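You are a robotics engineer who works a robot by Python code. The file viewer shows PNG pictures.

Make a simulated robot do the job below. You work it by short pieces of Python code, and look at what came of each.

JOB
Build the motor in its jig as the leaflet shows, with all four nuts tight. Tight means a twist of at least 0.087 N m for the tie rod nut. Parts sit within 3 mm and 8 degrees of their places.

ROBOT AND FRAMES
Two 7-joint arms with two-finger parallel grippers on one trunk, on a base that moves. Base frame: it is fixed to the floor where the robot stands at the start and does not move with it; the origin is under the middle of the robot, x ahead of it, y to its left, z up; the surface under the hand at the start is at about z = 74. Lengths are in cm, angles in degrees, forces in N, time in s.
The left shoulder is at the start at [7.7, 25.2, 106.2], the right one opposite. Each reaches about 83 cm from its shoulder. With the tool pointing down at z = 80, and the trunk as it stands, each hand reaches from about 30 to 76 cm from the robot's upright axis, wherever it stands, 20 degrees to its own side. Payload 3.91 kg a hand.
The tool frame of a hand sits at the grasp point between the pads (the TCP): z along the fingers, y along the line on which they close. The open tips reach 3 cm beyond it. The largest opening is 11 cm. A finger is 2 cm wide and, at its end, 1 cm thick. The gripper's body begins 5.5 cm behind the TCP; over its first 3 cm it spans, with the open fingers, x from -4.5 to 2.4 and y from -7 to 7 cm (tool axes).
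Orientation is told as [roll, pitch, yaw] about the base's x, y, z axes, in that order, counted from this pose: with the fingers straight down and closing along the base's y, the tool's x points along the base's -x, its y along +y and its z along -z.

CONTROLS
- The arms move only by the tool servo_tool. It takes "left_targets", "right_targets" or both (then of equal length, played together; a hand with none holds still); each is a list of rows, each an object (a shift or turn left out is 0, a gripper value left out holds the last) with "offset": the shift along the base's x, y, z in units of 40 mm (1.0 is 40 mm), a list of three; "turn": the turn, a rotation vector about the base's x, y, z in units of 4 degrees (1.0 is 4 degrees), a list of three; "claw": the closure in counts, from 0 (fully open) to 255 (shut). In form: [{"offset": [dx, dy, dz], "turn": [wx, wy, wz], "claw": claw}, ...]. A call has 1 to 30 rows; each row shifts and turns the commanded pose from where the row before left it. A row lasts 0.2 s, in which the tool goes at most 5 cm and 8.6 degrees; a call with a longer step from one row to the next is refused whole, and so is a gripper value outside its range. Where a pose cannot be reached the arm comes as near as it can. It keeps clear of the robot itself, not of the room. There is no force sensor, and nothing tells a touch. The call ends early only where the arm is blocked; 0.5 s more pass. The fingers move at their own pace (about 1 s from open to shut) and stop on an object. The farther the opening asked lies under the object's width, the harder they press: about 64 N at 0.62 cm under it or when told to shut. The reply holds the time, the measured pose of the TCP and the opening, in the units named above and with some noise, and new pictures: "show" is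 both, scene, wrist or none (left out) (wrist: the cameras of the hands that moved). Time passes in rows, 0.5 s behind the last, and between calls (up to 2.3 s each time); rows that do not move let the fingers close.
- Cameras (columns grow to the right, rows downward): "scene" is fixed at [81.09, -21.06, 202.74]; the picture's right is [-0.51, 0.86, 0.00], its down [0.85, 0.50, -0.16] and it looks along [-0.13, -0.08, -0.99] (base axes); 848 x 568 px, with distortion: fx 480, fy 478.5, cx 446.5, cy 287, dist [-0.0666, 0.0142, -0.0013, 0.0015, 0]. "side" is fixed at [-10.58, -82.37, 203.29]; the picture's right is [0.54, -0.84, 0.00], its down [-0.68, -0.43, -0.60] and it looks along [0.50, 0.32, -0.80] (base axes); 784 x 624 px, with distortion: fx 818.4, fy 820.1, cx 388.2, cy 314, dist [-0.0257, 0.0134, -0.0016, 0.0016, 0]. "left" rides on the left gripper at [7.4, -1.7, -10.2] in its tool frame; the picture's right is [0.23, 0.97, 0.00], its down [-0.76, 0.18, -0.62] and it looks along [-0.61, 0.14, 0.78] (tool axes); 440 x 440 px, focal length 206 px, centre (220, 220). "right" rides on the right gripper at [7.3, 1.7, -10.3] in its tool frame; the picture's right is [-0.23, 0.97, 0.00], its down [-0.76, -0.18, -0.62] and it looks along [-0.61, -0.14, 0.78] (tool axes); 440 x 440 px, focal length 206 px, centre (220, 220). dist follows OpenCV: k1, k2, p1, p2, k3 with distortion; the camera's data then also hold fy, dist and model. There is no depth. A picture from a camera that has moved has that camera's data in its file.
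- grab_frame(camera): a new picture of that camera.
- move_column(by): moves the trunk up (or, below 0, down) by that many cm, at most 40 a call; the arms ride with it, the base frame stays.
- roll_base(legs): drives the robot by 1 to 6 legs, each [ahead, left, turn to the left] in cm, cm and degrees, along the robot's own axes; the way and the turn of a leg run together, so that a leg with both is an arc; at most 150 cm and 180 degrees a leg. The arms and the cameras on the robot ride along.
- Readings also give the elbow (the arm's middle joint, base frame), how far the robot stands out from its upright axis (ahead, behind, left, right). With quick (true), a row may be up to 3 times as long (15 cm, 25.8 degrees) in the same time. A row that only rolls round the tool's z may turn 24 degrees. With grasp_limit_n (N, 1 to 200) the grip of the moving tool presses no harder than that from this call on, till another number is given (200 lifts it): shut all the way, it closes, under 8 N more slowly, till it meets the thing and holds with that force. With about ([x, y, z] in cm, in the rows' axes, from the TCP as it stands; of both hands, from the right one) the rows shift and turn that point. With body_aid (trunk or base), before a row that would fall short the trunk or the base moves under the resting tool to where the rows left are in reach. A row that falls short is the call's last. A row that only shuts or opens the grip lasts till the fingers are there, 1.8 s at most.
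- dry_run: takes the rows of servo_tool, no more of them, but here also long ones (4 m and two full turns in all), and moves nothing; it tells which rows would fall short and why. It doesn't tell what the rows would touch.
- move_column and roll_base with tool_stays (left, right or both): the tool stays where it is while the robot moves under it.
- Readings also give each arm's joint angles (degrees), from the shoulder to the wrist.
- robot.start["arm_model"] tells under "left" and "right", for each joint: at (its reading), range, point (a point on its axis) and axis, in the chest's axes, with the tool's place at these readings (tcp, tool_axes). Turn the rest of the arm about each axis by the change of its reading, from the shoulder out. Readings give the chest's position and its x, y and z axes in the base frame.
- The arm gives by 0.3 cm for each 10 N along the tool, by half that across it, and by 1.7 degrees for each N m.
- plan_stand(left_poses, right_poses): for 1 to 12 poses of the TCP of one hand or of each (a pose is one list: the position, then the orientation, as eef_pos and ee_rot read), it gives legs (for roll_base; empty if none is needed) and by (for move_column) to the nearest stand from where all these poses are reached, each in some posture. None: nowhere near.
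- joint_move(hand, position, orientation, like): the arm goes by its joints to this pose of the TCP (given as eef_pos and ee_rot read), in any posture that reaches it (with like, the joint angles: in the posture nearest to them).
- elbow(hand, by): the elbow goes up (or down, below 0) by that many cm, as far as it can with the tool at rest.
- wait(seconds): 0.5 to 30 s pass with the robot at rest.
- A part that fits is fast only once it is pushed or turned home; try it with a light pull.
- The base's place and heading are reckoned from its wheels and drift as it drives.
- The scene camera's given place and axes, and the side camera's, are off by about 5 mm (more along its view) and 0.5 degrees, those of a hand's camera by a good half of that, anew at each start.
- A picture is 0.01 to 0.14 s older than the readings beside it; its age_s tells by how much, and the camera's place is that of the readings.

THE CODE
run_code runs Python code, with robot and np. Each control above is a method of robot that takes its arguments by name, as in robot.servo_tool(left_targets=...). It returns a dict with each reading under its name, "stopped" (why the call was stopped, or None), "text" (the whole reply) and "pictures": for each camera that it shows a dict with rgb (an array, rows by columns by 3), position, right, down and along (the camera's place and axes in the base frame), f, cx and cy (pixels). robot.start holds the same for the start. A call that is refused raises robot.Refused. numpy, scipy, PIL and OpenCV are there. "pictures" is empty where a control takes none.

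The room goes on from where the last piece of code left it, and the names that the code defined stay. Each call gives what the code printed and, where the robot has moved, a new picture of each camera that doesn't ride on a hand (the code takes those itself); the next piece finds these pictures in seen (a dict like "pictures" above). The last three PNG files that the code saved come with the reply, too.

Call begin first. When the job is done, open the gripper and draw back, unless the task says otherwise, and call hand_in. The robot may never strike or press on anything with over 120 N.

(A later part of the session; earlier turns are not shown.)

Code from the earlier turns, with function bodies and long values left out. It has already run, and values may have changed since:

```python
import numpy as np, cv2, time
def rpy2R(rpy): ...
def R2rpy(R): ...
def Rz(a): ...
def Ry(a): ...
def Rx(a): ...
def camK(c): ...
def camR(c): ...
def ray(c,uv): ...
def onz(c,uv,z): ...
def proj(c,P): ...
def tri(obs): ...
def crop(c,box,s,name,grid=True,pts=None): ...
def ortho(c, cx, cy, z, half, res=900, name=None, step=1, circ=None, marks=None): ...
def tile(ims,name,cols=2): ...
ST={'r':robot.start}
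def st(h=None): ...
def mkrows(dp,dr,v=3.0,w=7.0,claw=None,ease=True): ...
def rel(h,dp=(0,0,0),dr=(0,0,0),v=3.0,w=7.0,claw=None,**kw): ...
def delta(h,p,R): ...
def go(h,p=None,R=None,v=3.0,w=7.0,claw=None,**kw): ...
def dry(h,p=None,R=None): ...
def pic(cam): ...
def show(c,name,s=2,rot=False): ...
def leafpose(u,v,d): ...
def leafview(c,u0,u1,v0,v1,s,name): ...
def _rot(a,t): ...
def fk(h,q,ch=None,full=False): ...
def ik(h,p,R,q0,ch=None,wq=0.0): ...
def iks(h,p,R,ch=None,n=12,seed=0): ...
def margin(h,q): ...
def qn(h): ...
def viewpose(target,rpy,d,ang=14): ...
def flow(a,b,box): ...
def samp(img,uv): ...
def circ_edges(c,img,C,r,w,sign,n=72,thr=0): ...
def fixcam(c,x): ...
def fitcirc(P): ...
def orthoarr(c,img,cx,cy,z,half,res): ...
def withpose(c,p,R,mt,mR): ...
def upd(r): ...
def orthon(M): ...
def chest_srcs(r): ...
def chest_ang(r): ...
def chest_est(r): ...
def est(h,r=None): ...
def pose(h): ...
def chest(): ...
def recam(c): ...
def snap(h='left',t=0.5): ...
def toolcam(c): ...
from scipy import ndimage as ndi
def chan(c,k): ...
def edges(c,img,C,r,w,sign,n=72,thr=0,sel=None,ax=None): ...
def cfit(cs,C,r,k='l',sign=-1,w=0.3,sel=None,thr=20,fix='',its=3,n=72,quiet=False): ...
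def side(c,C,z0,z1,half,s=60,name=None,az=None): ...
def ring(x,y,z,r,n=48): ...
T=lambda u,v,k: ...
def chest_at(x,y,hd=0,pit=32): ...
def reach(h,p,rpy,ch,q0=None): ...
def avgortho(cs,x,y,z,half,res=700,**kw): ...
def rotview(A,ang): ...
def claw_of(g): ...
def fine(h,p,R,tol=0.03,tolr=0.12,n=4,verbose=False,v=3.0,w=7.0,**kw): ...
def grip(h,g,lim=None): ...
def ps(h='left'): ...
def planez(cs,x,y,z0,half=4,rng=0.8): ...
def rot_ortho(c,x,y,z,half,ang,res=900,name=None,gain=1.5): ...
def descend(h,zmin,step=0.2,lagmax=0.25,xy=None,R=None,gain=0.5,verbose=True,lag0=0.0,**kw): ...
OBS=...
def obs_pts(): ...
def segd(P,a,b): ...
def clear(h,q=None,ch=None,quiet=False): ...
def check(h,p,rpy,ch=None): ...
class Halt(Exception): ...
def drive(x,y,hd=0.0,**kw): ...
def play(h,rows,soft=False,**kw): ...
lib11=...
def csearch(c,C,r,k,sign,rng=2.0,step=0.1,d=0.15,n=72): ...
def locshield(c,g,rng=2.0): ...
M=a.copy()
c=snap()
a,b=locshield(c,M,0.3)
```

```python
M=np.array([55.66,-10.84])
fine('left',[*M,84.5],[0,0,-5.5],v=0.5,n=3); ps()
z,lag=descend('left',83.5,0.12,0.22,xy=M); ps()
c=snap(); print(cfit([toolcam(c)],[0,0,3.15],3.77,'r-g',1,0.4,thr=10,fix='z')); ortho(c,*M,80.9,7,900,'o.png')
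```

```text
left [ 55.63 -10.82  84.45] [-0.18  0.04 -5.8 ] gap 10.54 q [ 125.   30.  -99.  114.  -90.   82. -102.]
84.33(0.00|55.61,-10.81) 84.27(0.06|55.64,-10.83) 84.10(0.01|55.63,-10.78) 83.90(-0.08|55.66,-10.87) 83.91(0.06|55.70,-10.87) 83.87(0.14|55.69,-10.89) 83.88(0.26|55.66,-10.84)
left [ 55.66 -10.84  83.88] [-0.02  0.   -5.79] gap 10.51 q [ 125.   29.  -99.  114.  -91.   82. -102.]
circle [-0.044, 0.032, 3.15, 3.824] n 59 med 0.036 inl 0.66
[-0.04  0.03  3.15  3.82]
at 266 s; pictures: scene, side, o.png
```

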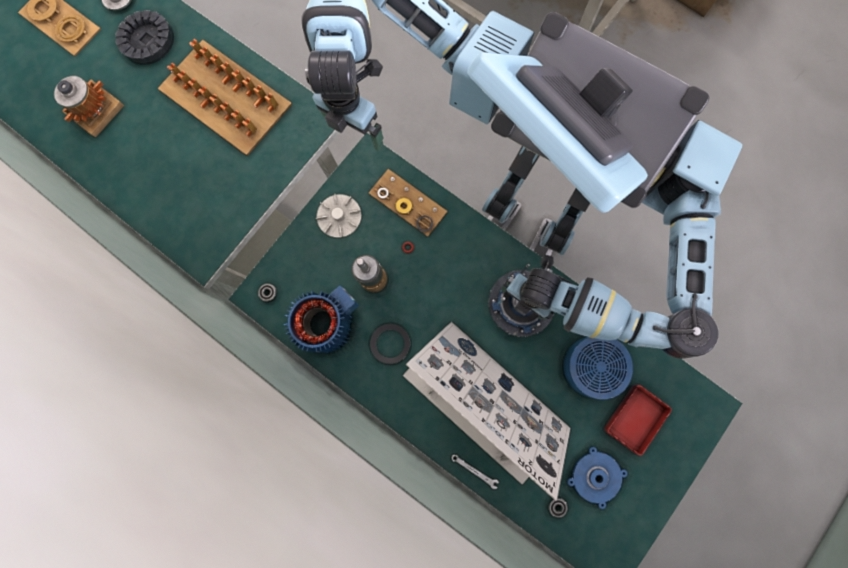

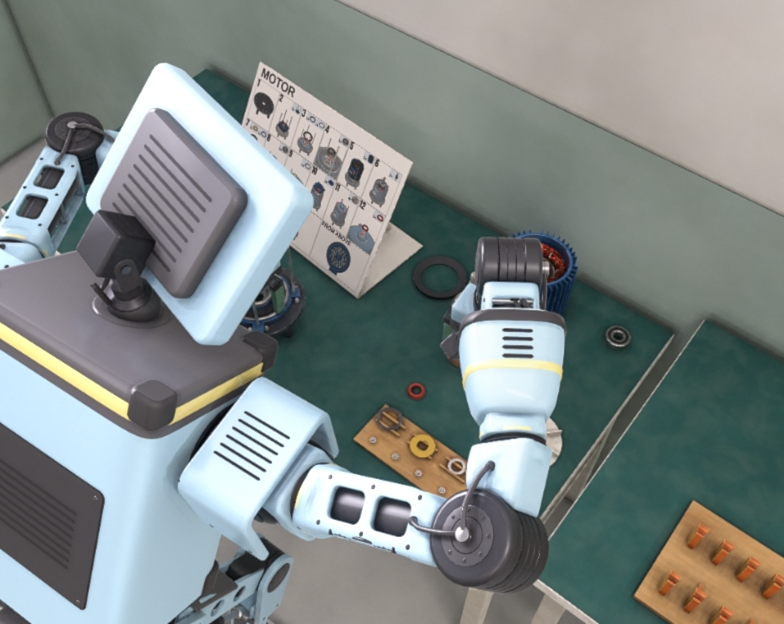

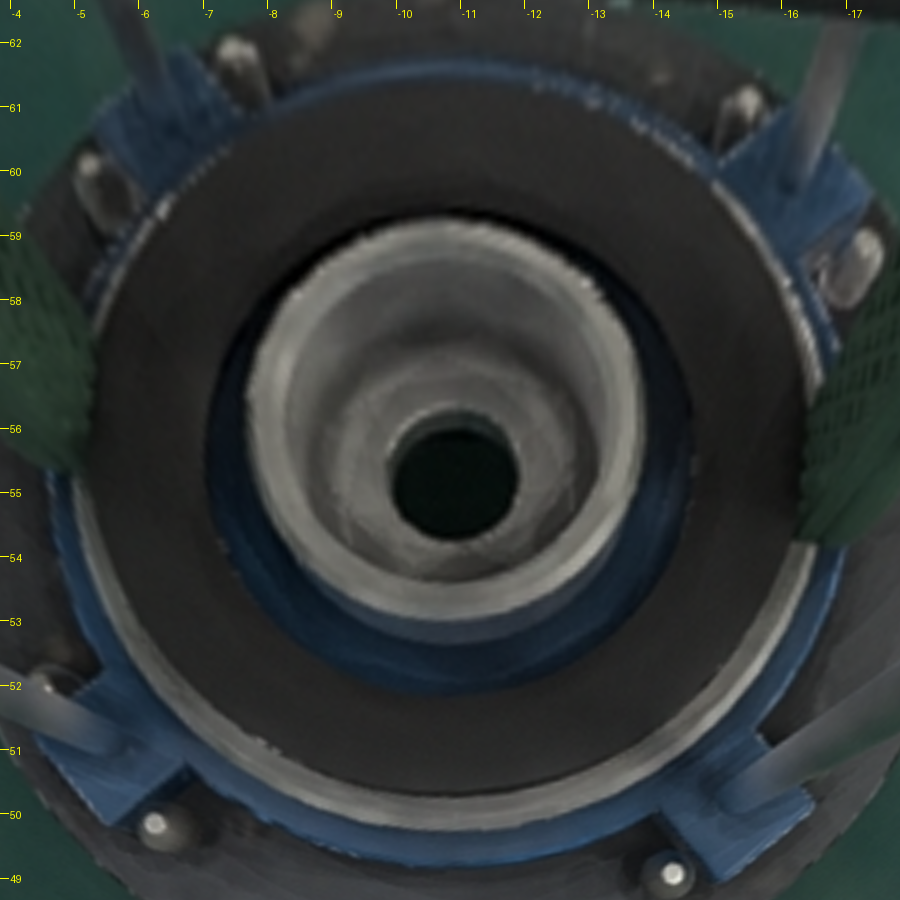

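```python
rel('left',[0,0,0.22]); grip('left',11)
go('left',[*M,88],[0,0,-5.5],v=0.8); VJ=[snap()]
grip('left',5)
go('left',[*M,101],[0,0,-5.5],v=2); VJ.append(snap())
go('left',[M[0]-2,M[1],101],[0,0,130]); VJ.append(snap())
go('left',[M[0],M[1],101],[0,0,0]); go('left',[M[0]-11,M[1],97],[0,-35,0]); VJ.append(snap())
go('left',[M[0]-3,M[1],104],[0,0,0])
cfit(VJ,[*M,81.3],5.4,'r',1,0.3,sel=(0,180),thr=30); cfit(VJ,[*M,80.7],3.77,'b-r',-1,0.3,sel=(0,100),thr=20)
tile([ortho(VJ[2],*M,80.9,7,700),side(VJ[3],M,74,88,7,50)],'t.png')
```

```text
>> left hand out of reach, approached as far as the arm can: row 6 (row 6: joint 4 at its end (1 is at the shoulder); short by 1.2 cm and 4.0 degrees)
Traceback (most recent call last):
  File "code43", line 7, in <module>
    go('left',[M[0],M[1],101],[0,0,0]); go('left',[M[0]-11,M[1],97],[0,-35,0]); VJ.append(snap())
                                        ~~^^^^^^^^^^^^^^^^^^^^^^^^^^^^^^^^^^^^
Halt: move stopped
at 288 s; pictures: scene, side
```

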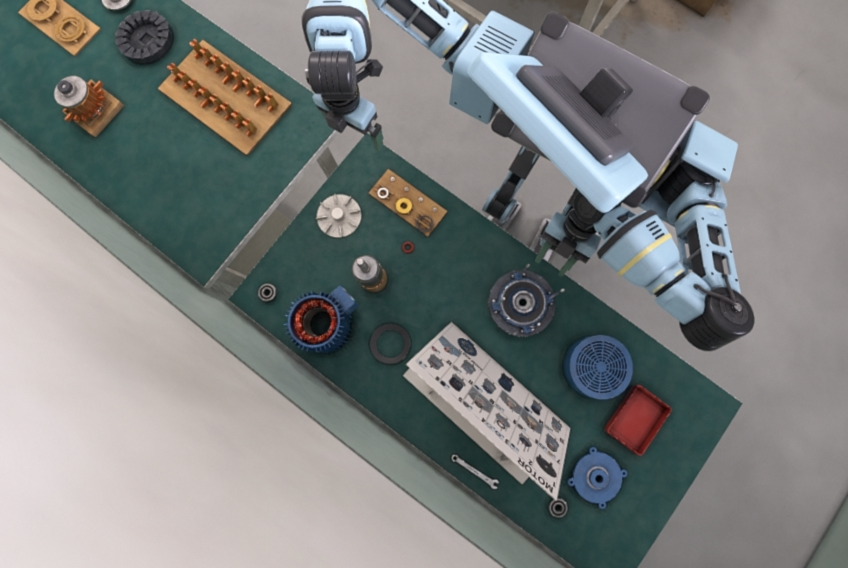

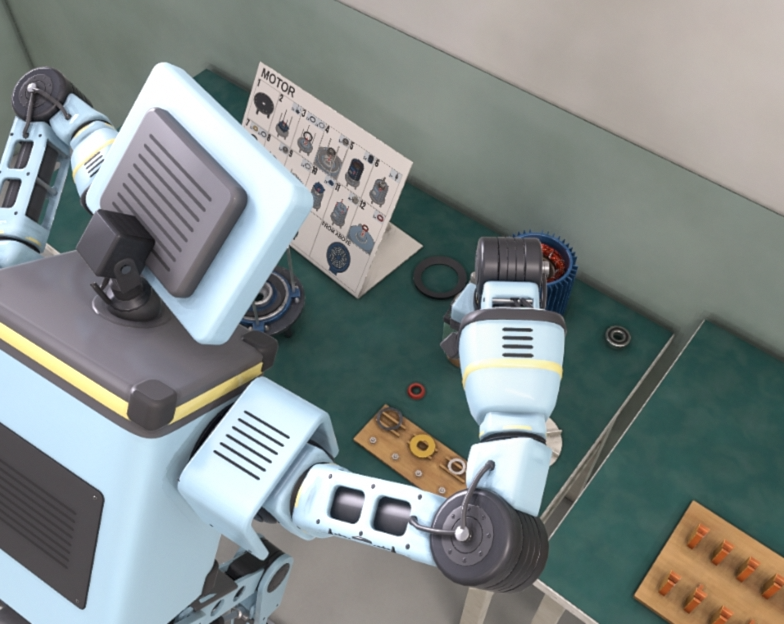

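```python
VJ.append(snap()); ps()
go('left',[47,M[1],103],[0,-15,0]); go('left',[M[0]-2,M[1],104],[0,0,0])
cfit(VJ,[*M,81.3],5.4,'r',1,0.3,sel=(0,180),thr=30); cfit(VJ,[*M,80.7],3.77,'b-r',-1,0.3,sel=(0,100),thr=20)
tile([ortho(VJ[2],*M,80.9,7,700),side(VJ[3],M,74,88,7,50)],'t.png')
```

```text
left [ 46.73 -10.89  97.82] [ -0.09 -28.57  -0.02] gap 5.0 q [144.  28. -88. 144. -95.  94. -65.]
circle [55.664, -10.854, 81.05, 5.438] n 275 med 0.037 inl 0.64
circle [55.633, -10.824, 80.699, 3.814] n 160 med 0.023 inl 0.76
at 291 s; pictures: scene, side, t.png
```

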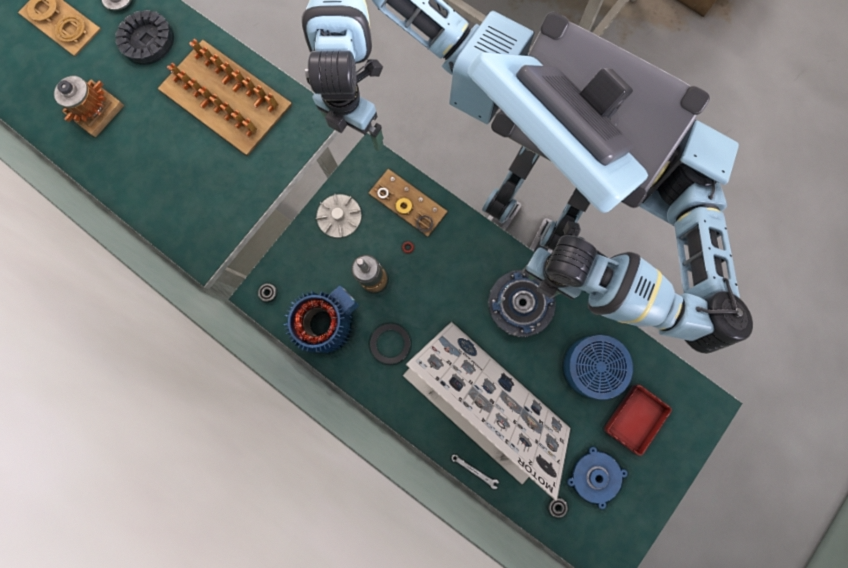

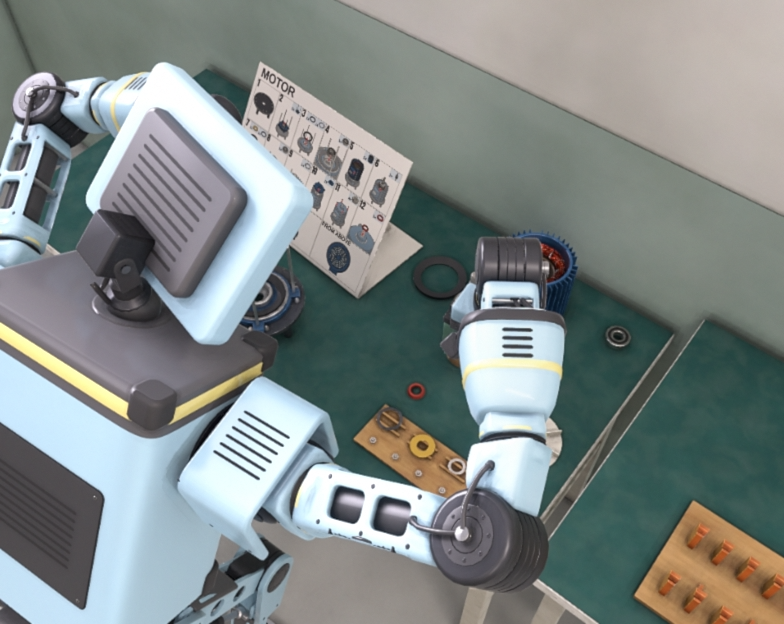

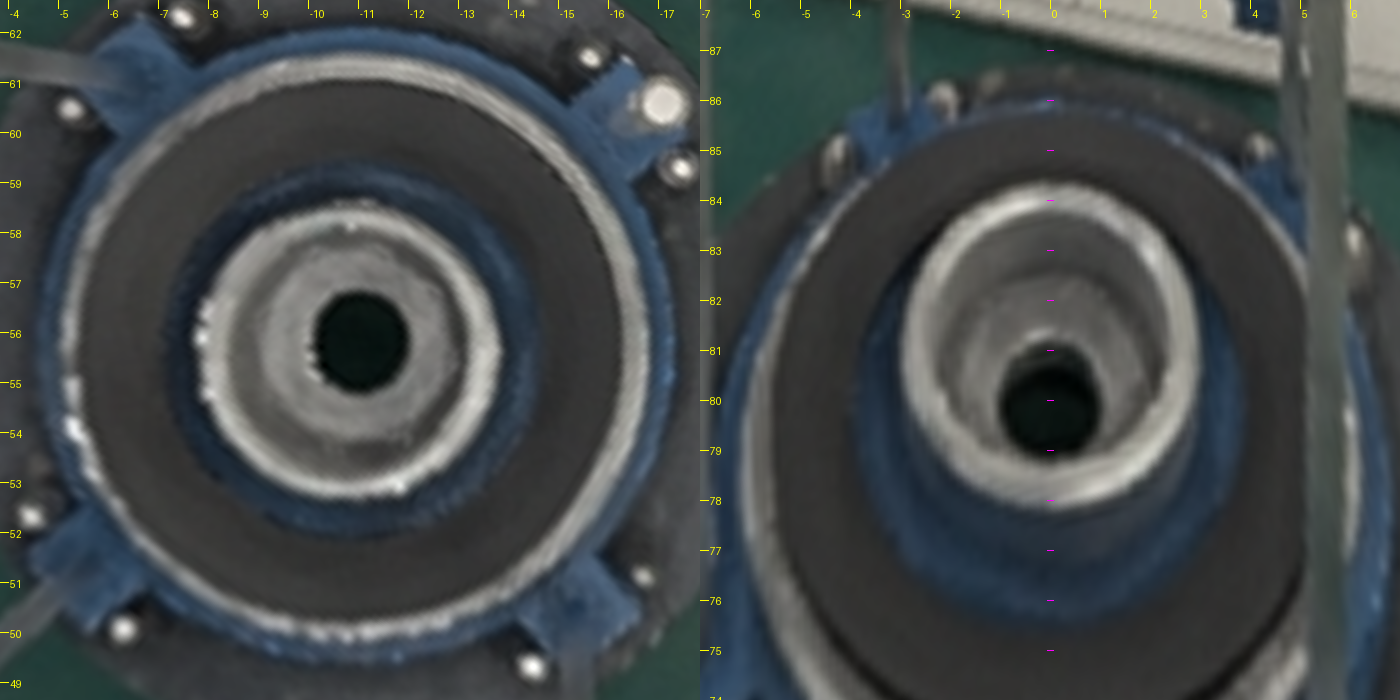

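```python
for b in [(10,-55),(10,-62),(6,-62),(6,-66)]:
    ch=chest_at(*b); print(b)
    for p in [(48.5,-45,78),(44,-45,78),(43,-59.5,78)]: check('left',p,[0,0,0],ch)
```

```text
(10, -55)
[ 48.5 -45.   78. ] [0, 0, 0] [ 115.   32. -101.  123. -103.   81.  -88.] err 0.00   clear [(1.1, 'fore', 'motor'), (2.2, 'upper', 'motor'), (13.9, 'fore', 'rotor')]
[ 44 -45  78] [0, 0, 0] [ 114.   32. -102.  131. -106.   82.  -80.] err 0.00   clear [(0.5, 'fore', 'motor'), (1.5, 'upper', 'motor'), (18.2, 'fore', 'rotor')]
[ 43.  -59.5  78. ] [0, 0, 0] [ 115.    5. -102.  113. -101.   81.  -70.] err 0.00   clear [(7.6, 'fore', 'motor'), (8.6, 'upper', 'motor'), (16.5, 'fore', 'rotor')]
(10, -62)
[ 48.5 -45.   78. ] [0, 0, 0] [ 115.   46. -101.  128. -104.   80.  -96.] err 0.00   clear [(3.5, 'fore', 'motor'), (4.5, 'upper', 'motor'), (13.9, 'fore', 'rotor')]
[ 44 -45  78] [0, 0, 0] [ 113.   47. -102.  136. -107.   82.  -89.] err 0.00   clear [(3.3, 'fore', 'motor'), (4.3, 'upper', 'motor'), (18.2, 'fore', 'rotor')]
[ 43.  -59.5  78. ] [0, 0, 0] [ 115.   18. -102.  124. -104.   82.  -72.] err 0.00   clear [(7.4, 'fore', 'motor'), (8.4, 'upper', 'motor'), (16.9, 'fore', 'rotor')]
(6, -62)
[ 48.5 -45.   78. ] [0, 0, 0] [ 116.   43. -101.  120. -101.   79. -102.] err 0.00   clear [(6.0, 'fore', 'motor'), (7.1, 'upper', 'motor'), (13.9, 'fore', 'rotor')]
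[ 44 -45  78] [0, 0, 0] [ 115.   46. -101.  129. -104.   80.  -95.] err 0.00   clear [(6.3, 'fore', 'motor'), (7.3, 'upper', 'motor'), (18.2, 'fore', 'rotor')]
[ 43.  -59.5  78. ] [0, 0, 0] [ 116.   19. -101.  117. -102.   81.  -80.] err 0.00   clear [(8.8, 'fore', 'motor'), (9.8, 'upper', 'motor'), (18.6, 'fore', 'rotor')]
(6, -66)
[ 48.5 -45.   78. ] [0, 0, 0] [ 116.   50. -101.  121. -102.   79. -108.] err 0.00   clear [(8.2, 'fore', 'motor'), (9.5, 'upper', 'motor'), (13.9, 'fore', 'rotor')]
[ 44 -45  78] [0, 0, 0] [ 115.   53. -101.  130. -105.   80. -101.] err 0.00   clear [(9.0, 'fore', 'motor'), (10.2, 'upper', 'motor'), (18.2, 'fore', 'rotor')]
[ 43.  -59.5  78. ] [0, 0, 0] [ 115.   26. -101.  122. -103.   81.  -82.] err 0.00   clear [(9.2, 'fore', 'motor'), (10.2, 'upper', 'motor'), (19.0, 'fore', 'rotor')]
at 291 s; pictures: none, as the robot has not moved
```

```python
drive(5,-61); ps()
grip('left',0)
go('left',[52,-46,90],[0,0,0]); clear('left'); c=snap()
W=csearch(c,[48.5,-45,75.5],2.3,'r-b',1,2.5); print(W)
VW=[]
for p,rpy in [([W[0]+2,W[1],83],[0,0,0]),([W[0]+2,W[1]-1,83],[0,0,-60]),([W[0]-2,W[1],83],[0,-15,0])]:
    go('left',p,rpy); VW.append(snap()); clear('left')
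a=cfit(VW,W,2.3,'r-b',1,0.3); b=cfit(VW,W,1.8,'r-b',-1,0.3)
tile([ortho(VW[0],*W[:2],75.5,4,700),side(VW[2],a[:2],72,79,3.5,100)],'t.png')
```

```text
base [4.71, -61.25, 1.2]
left [ 46.07 -51.44 103.95] [-0.12 -0.15  0.33] gap 5.0 q [141.  29. -82. 111. -68. 100. -96.]
   clear [(10.2, 'fore', 'motor'), (11.2, 'upper', 'motor'), (13.6, 'body', 'rotor')]
[ 49.3 -45.1  75.5]
   clear [(7.2, 'fore', 'motor'), (8.3, 'upper', 'motor'), (12.1, 'wrist', 'rotor')]
   clear [(7.4, 'fore', 'motor'), (8.5, 'upper', 'motor'), (9.5, 'body', 'rotor')]
   clear [(7.6, 'fore', 'motor'), (8.6, 'upper', 'motor'), (18.9, 'body', 'rotor')]
circle [49.373, -45.036, 75.445, 2.317] n 170 med 0.020 inl 0.86
circle [49.363, -45.029, 75.451, 1.792] n 216 med 0.023 inl 0.85
at 309 s; pictures: scene, side, t.png
```

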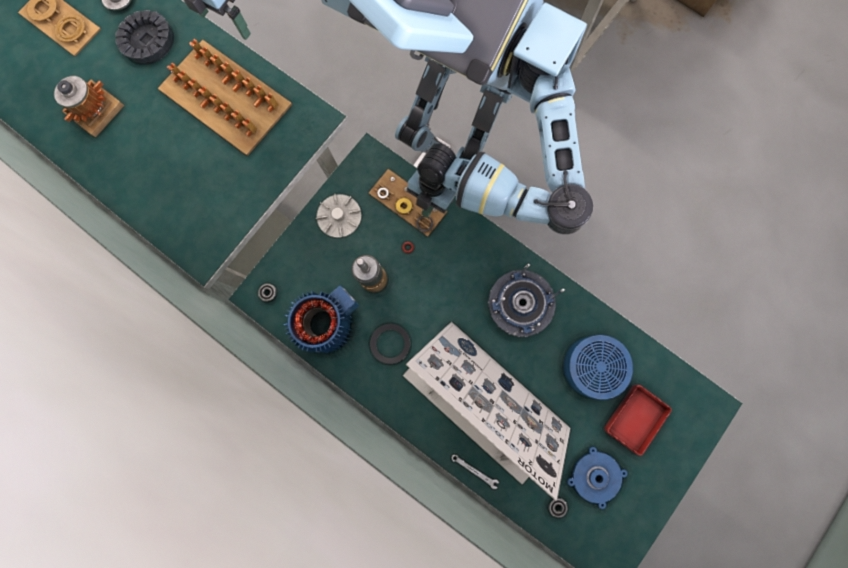

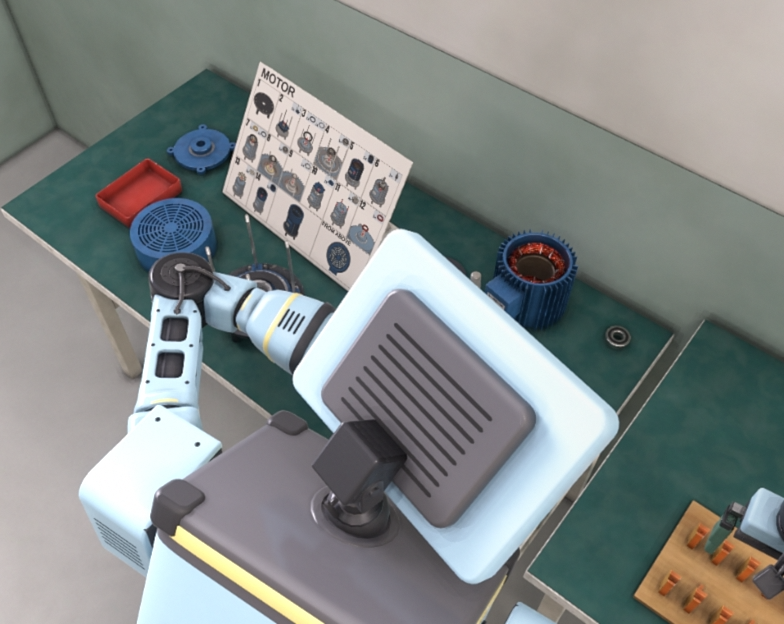

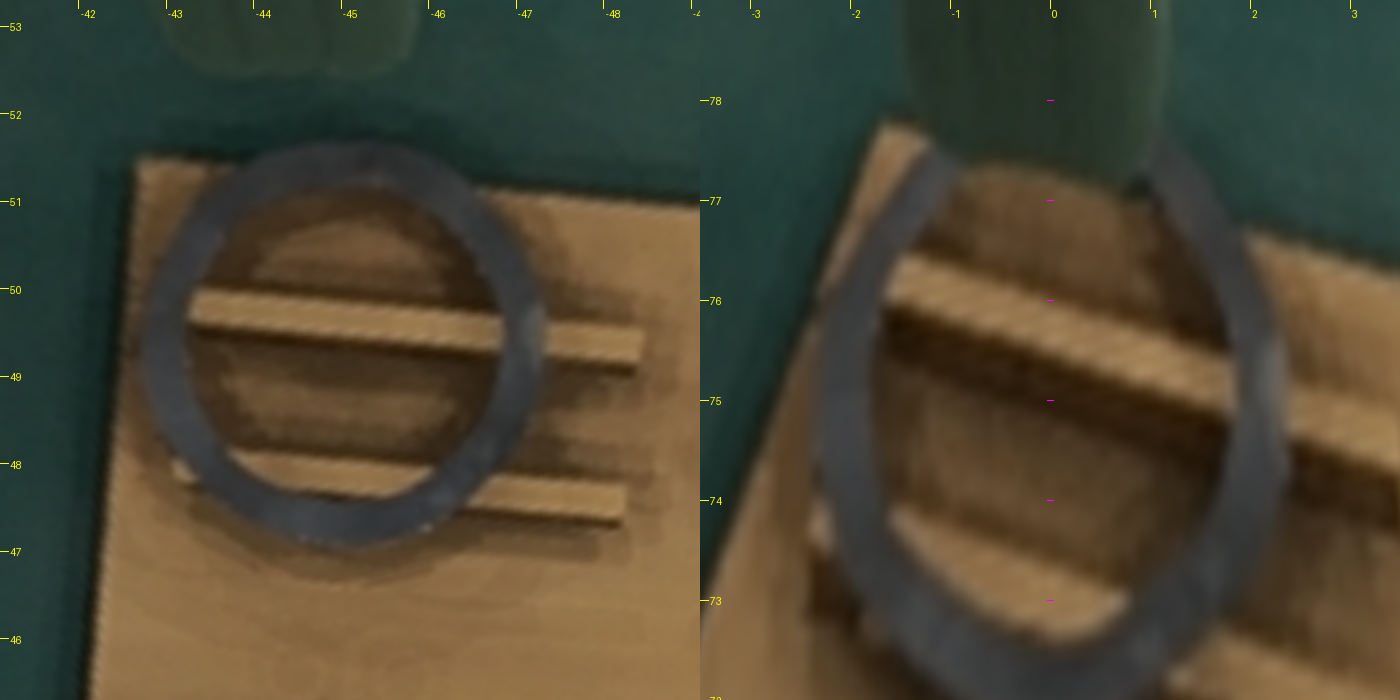

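```python
W=np.array([49.37,-45.03])
go('left',[*W,83],[0,0,85],claw=claw_of(5.8))
fine('left',[*W,79.3],[0,0,85],v=0.8,n=1); c=snap(); a=cfit([c],[*W,75.45],1.79,'r-b',-1,0.3,fix='z'); clear('left')
W=(W+a[:2])/2
fine('left',[*W,78.15],[0,0,85],v=0.4,n=3); ps()
c0=snap(); print(cfit([toolcam(c0)],[0,0,2.7],1.79,'r-b',-1,0.3,fix='r'))
print(grip('left',0,lim=12)); c1=snap(); print(cfit([toolcam(c1)],[0,0,2.7],1.79,'r-b',-1,0.3,fix='r'))
rel('left',[0,0,1.5],v=0.4); c=snap(); print(c['gap'],cfit([toolcam(c)],[0,0,2.7],1.79,'r-b',-1,0.3,fix='r'))
tile([crop(k,(160,130,290,240),5,None,False).rotate(180) for k in (c0,c)],'t.png')
```

```text
circle [49.451, -44.996, 75.45, 1.812] n 72 med 0.021 inl 0.90
   clear [(5.6, 'fore', 'motor'), (6.6, 'upper', 'motor'), (10.7, 'body', 'rotor')]
left [ 49.3  -45.03  78.19] [-0.14 -0.22 84.91] gap 5.75 q [ 106.   40.  -87.  114. -105.   88.  -22.]
circle [0.031, -0.077, 2.64, 1.79] n 72 med 0.025 inl 0.86
[ 0.03 -0.08  2.64  1.79]
4.33
circle [0.027, -0.016, 2.647, 1.79] n 72 med 0.018 inl 0.86
[ 0.03 -0.02  2.65  1.79]
circle [0.091, -0.02, 2.526, 1.79] n 60 med 0.016 inl 0.90
4.33 [ 0.09 -0.02  2.53  1.79]
at 322 s; pictures: scene, side, t.png
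```

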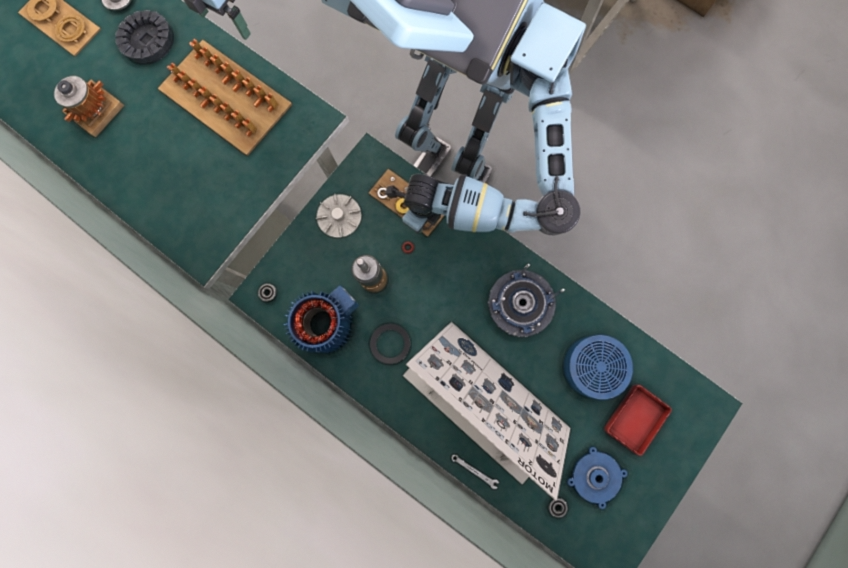

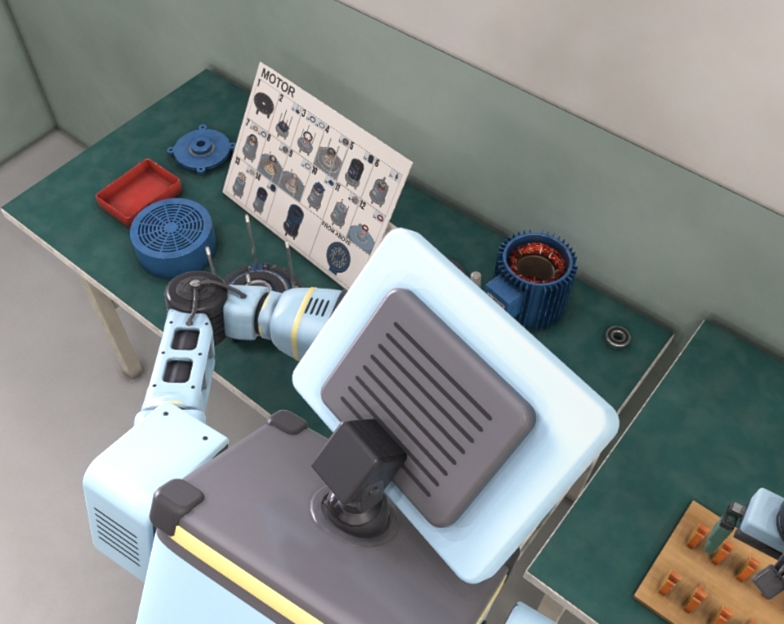

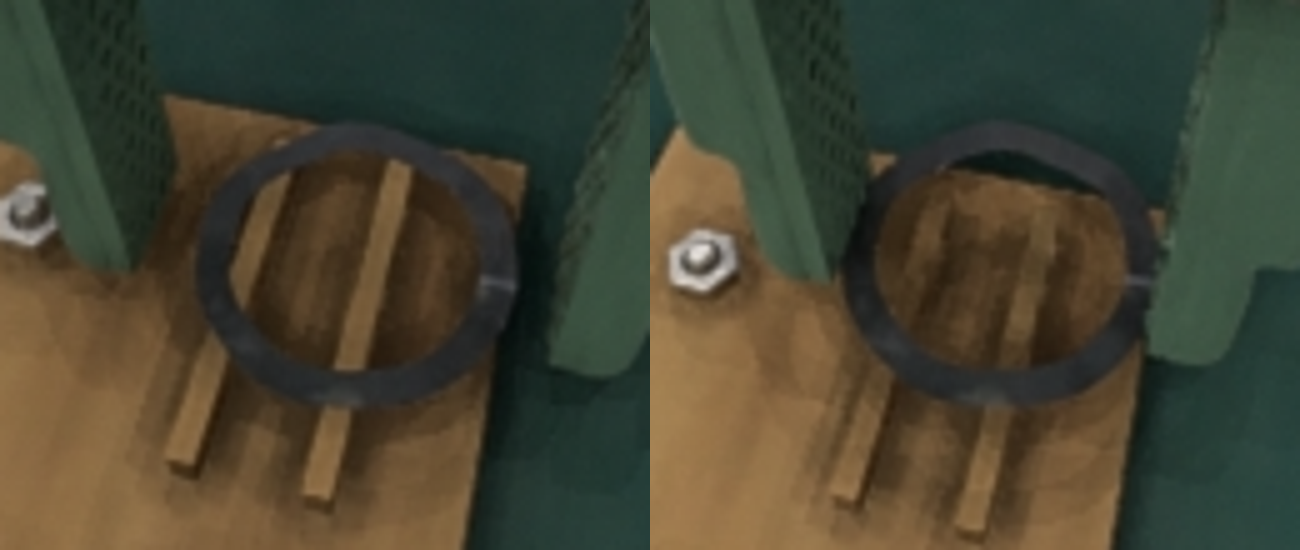

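```python
WH=c1
go('left',[49,-47,90],[0,0,85],v=2); go('left',[49,-52,103],[0,0,-5.5],v=2)
drive(12.4,-20.2); c=snap(); print(c['gap'])
def locjig(c,g,rng=2.0):
    C=csearch(c,[g[0],g[1],79.54],8.85,'g-r',1,rng)
    return cfit([c],C,8.85,'g-r',1,0.3,fix='zr',thr=25)[:2]
M=locjig(c,M)
go('left',[*M,99],[0,0,-5.5],v=2); c=snap(); M=locjig(c,M,0.3)-[0.04,0.02]; OBS['motor']=(M[0],M[1],7.5,95.3)
fine('left',[*M,87.5],[0,0,-5.5],v=1.5,n=2); c=snap(); j=locjig(c,M,0.3)
d=cfit([c],[*M,81.6],2.92,'r',-1,0.25,fix='z',sel=(0,180),thr=80); print(cfit([toolcam(c)],[0,0,2.65],1.79,'l',-1,0.3,fix='z'))
show(c,'l.png',2,True)
```

```text
base [12.99, -20.62, 0.9]
4.33
circle [55.195, -10.535, 79.54, 8.85] n 62 med 0.036 inl 0.65
circle [55.246, -10.442, 79.54, 8.85] n 63 med 0.023 inl 0.75
circle [55.299, -10.481, 79.54, 8.85] n 60 med 0.018 inl 0.83
circle [55.277, -10.473, 81.6, 2.942] n 63 med 0.011 inl 0.94
circle [-0.06, -0.007, 2.65, 1.875] n 61 med 0.033 inl 0.62
[-0.06 -0.01  2.65  1.88]
at 336 s; pictures: scene, side, l.png
```

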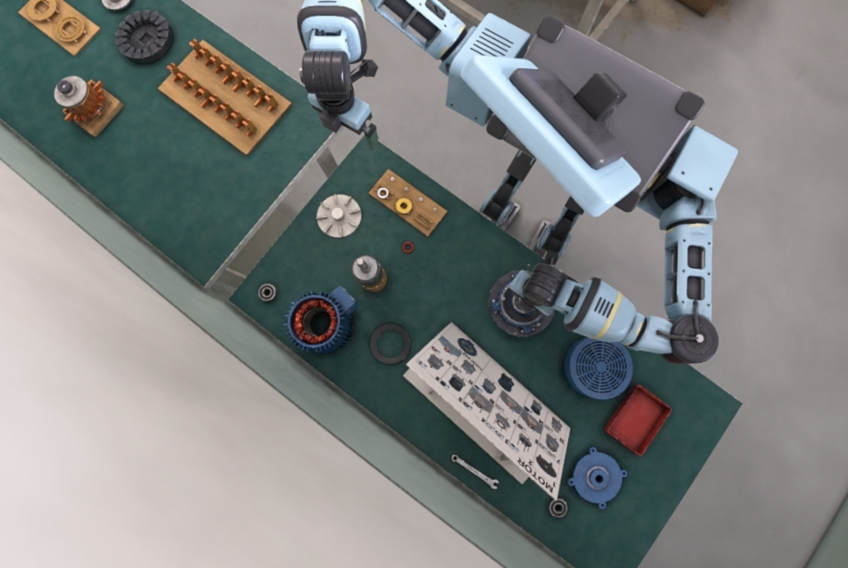

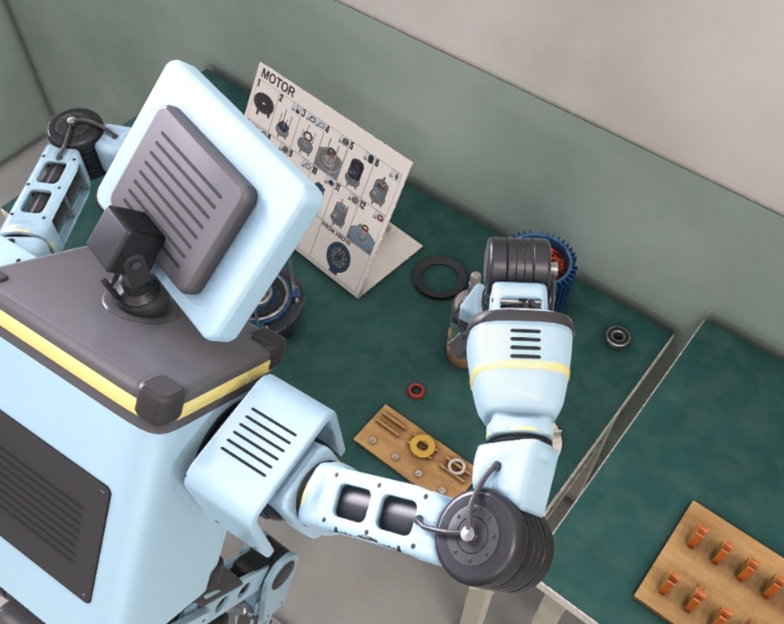

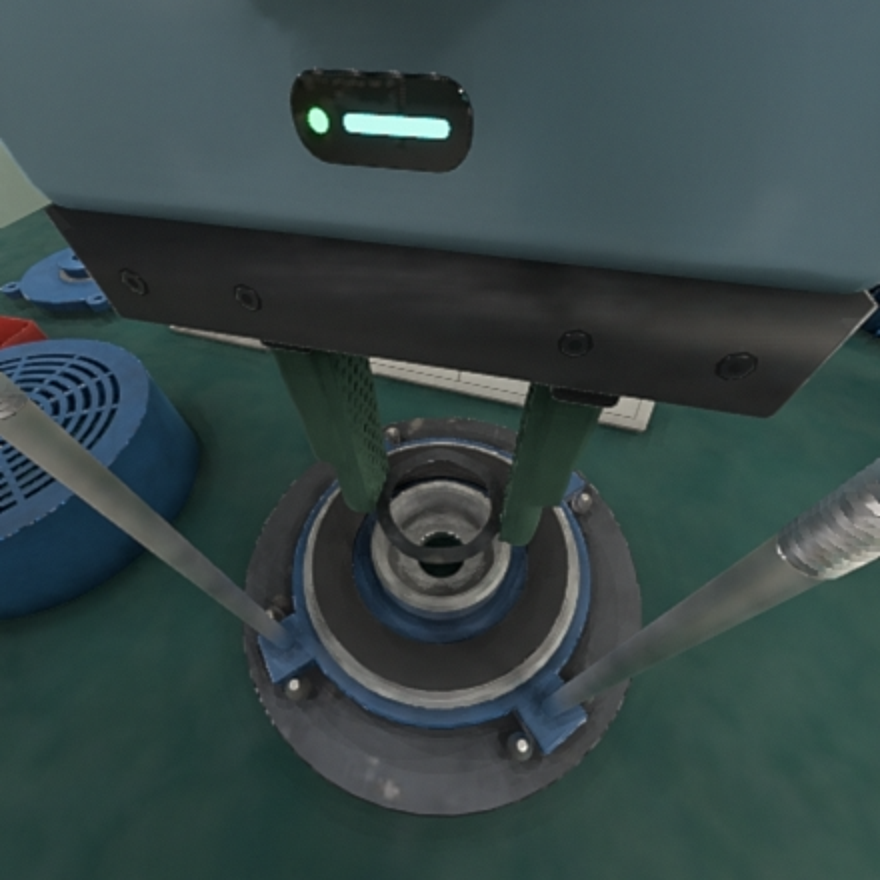

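```python
M=np.array([55.27,-10.47])
fine('left',[*M,85.0],[0,0,-5.5],v=0.6,n=3)
fine('left',[*M,84.68],[0,0,-5.5],v=0.3,n=3); ps()
c=snap(); p,R=pose('left'); zw=p[2]-2.65
d=cfit([c],[*M,81.6],2.92,'r',-1,0.2,fix='z',sel=(0,180),thr=80); w=cfit([c],[*M,zw],1.8,'l',-1,0.25,fix='z',thr=60); j=locjig(c,M,0.2)
tile([ortho(c,*M,81.6,3.5,700,circ=[(d[0],d[1],2.92),(d[0],d[1],2.38)]),ortho(c,*M,zw,3.5,700,circ=[(d[0],d[1],2.31),(d[0],d[1],1.79)])],'t.png')
```

```text
left [ 55.24 -10.42  84.74] [-0.15 -0.01 -5.43] gap 4.33 q [ 123.   32.  -94.  118.  -91.   86. -100.]
circle [55.289, -10.449, 81.6, 2.957] n 54 med 0.009 inl 0.94
circle [55.203, -10.453, 82.088, 1.823] n 53 med 0.031 inl 0.70
circle [55.267, -10.462, 79.54, 8.85] n 60 med 0.020 inl 0.77
at 341 s; pictures: scene, side, t.png
```

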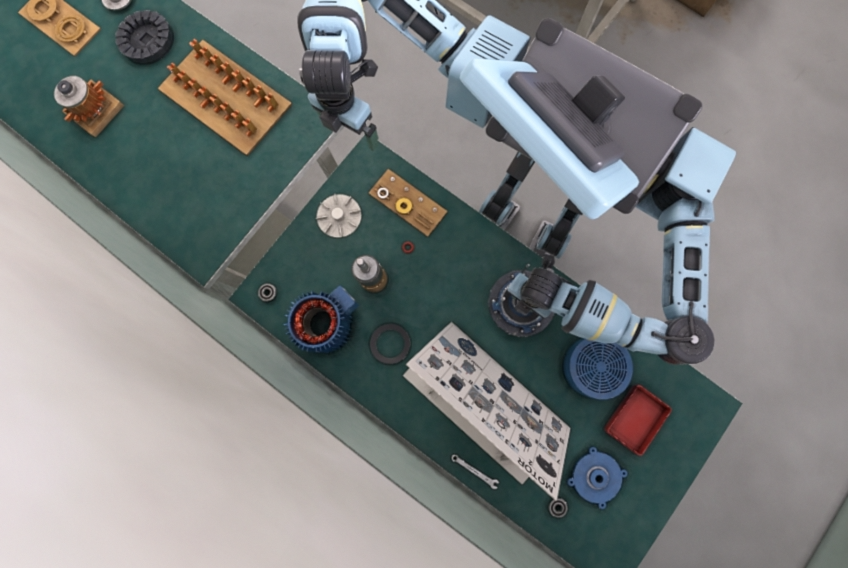

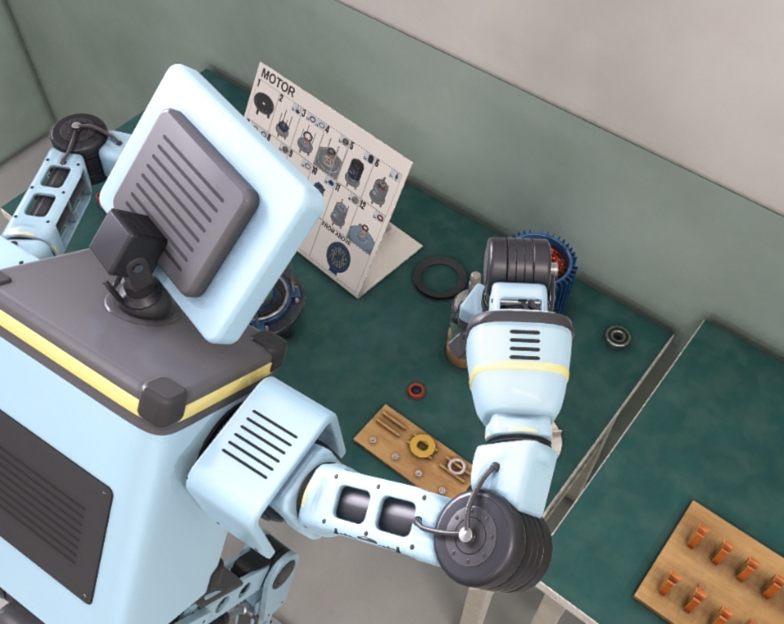

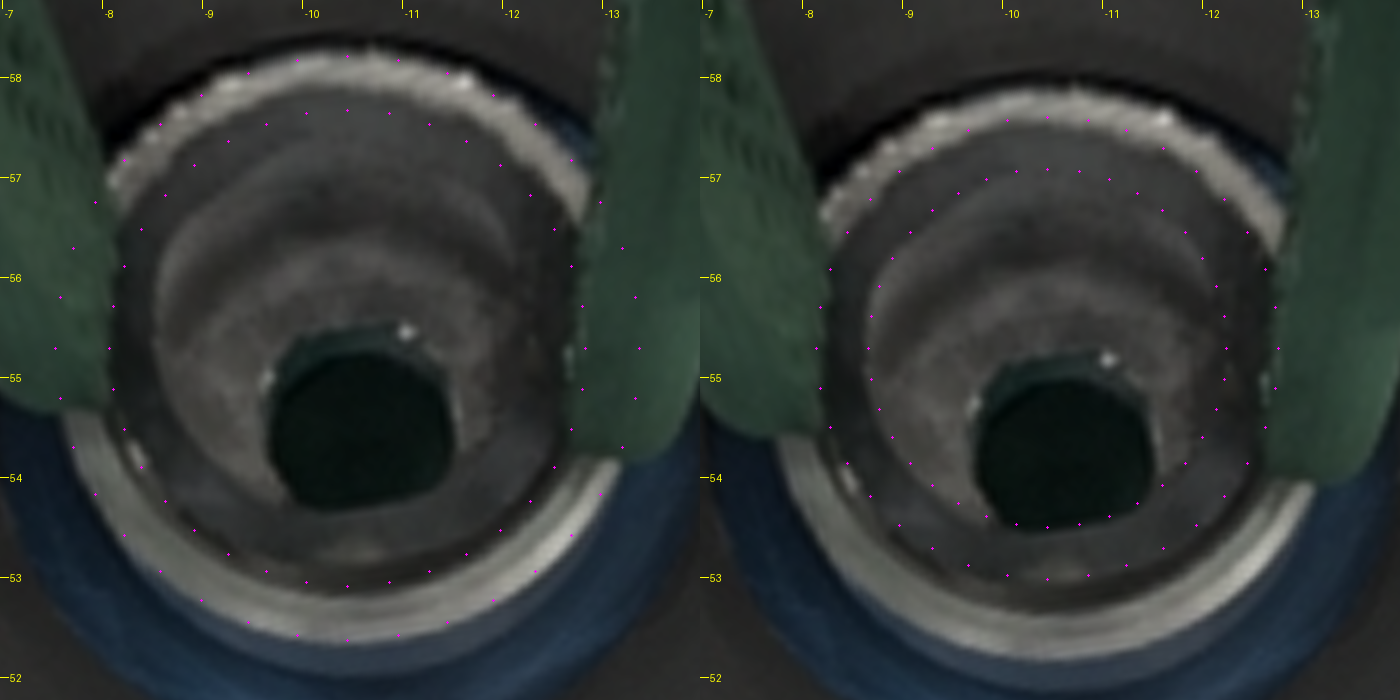

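```python
rel('left',[0.05,-0.02,-0.12]); ps()
grip('left',5.2); c0=snap()
go('left',[*M,88],[0,0,-5.5],v=1); c=snap()
go('left',[M[0]+1.5,M[1],92],[0,0,-5.5],v=1); c2=snap()
cfit([c0,c,c2],[*M,80.2],1.8,'l',-1,0.25,thr=40,sel=(60,180))
tile([ortho(c0,*M,80.2,3.5,700,circ=[(*M,1.79)]),ortho(c2,*M,80.2,3.5,700,circ=[(*M,1.79)])],'t.png')
go('left',[*M,104],[0,0,-5.5],v=2)
```

```text
left [ 55.25 -10.5   84.77] [-0.06 -0.01 -5.52] gap 4.33 q [ 123.   32.  -94.  118.  -91.   86. -100.]
circle [55.089, -10.446, 80.593, 1.8] n 144 med 0.014 inl 0.99
at 349 s; pictures: scene, side, t.png
```

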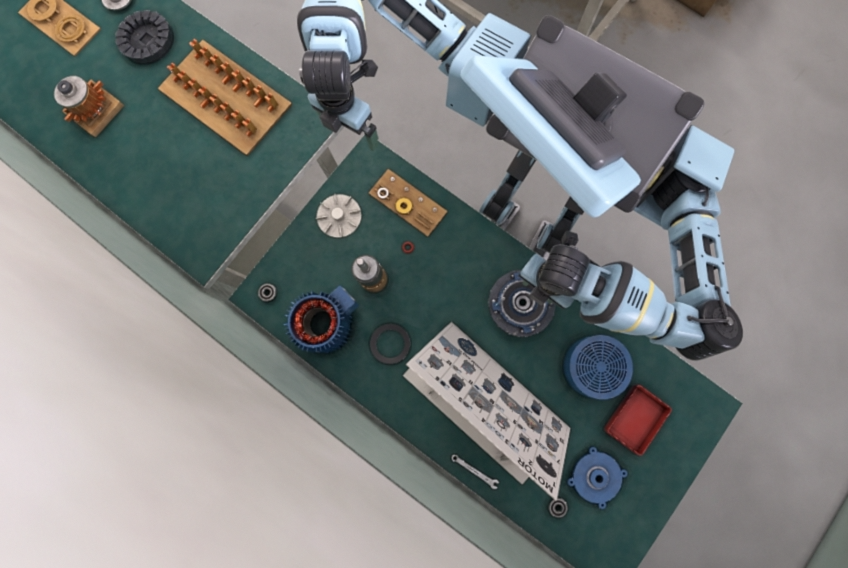

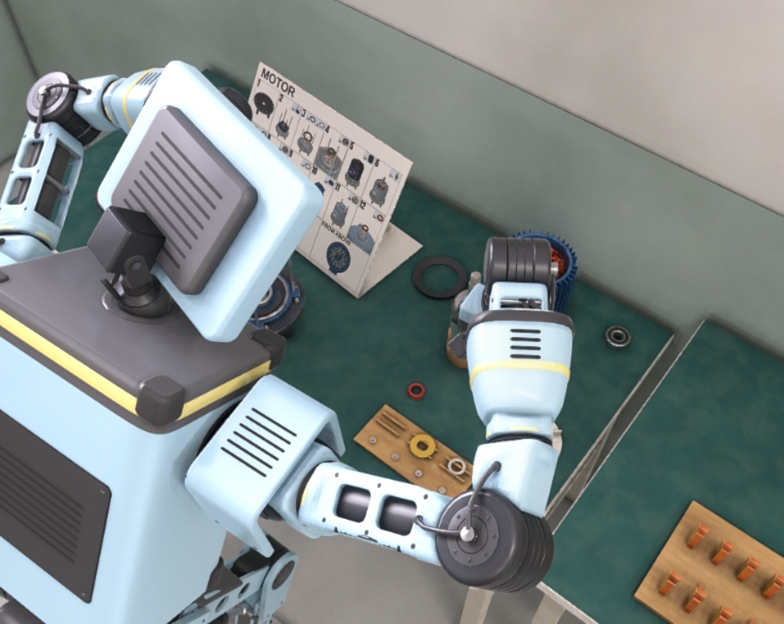

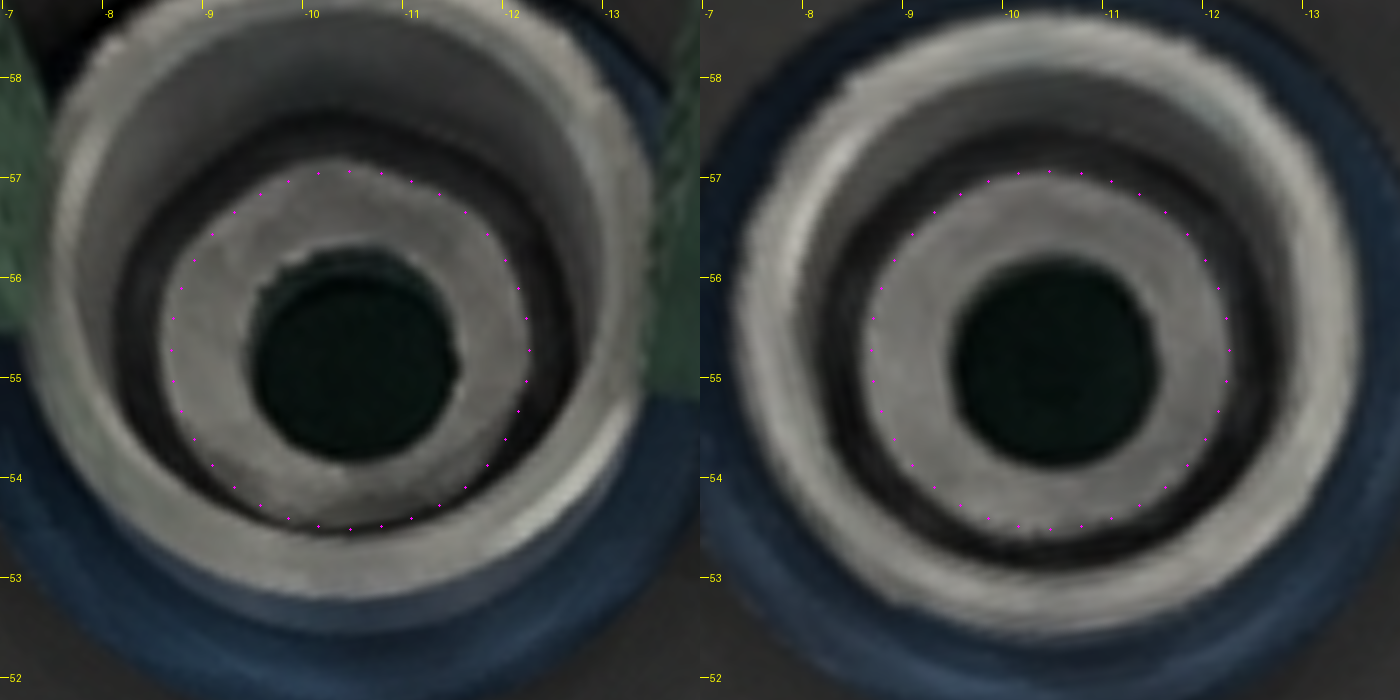

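```python
VJ=[c0,c,c2]
go('left',[M[0],M[1]-2,99.5],[0,0,84]); VJ.append(snap())
go('left',[M[0]+1,M[1],99.5],[0,0,174]); VJ.append(snap())
go('left',[*M,102],[0,0,84]); go('left',[*M,104],[0,0,0])
cfit(VJ,[*M,80.2],1.8,'l',-1,0.25,thr=40,sel=(60,180)); cfit(VJ,[*M,80.],1.05,'l',1,0.25,thr=40,sel=(0,100)); cfit(VJ,[*M,81.6],2.92,'r',-1,0.25,thr=40,sel=(60,180))
tile([ortho(k,*M,80.3,3.5,600,circ=[(*M,1.79)]) for k in VJ[3:]],'t.png')
print(robot.plan_stand(left_poses=[[88.8,-72.3,77.6,0,0,0]])['text']); print(robot.plan_stand(left_poses=[[98.5,22.3,77.6,0,0,0]])['text'])
```

```text
circle [55.215, -10.422, 80.272, 1.829] n 240 med 0.020 inl 0.87
circle [55.195, -10.494, 80.077, 1.073] n 200 med 0.019 inl 0.96
circle [55.201, -10.502, 81.7, 2.879] n 238 med 0.047 inl 0.52
legs: [[0.0, -45.0, 0.0], [0.0, 0.0, -60.0]]
by: -10.0
legs: [[22.5, 15.0, 0.0], [0.0, 0.0, -15.0]]
by: 0.0
at 363 s; pictures: scene, side, t.png
```

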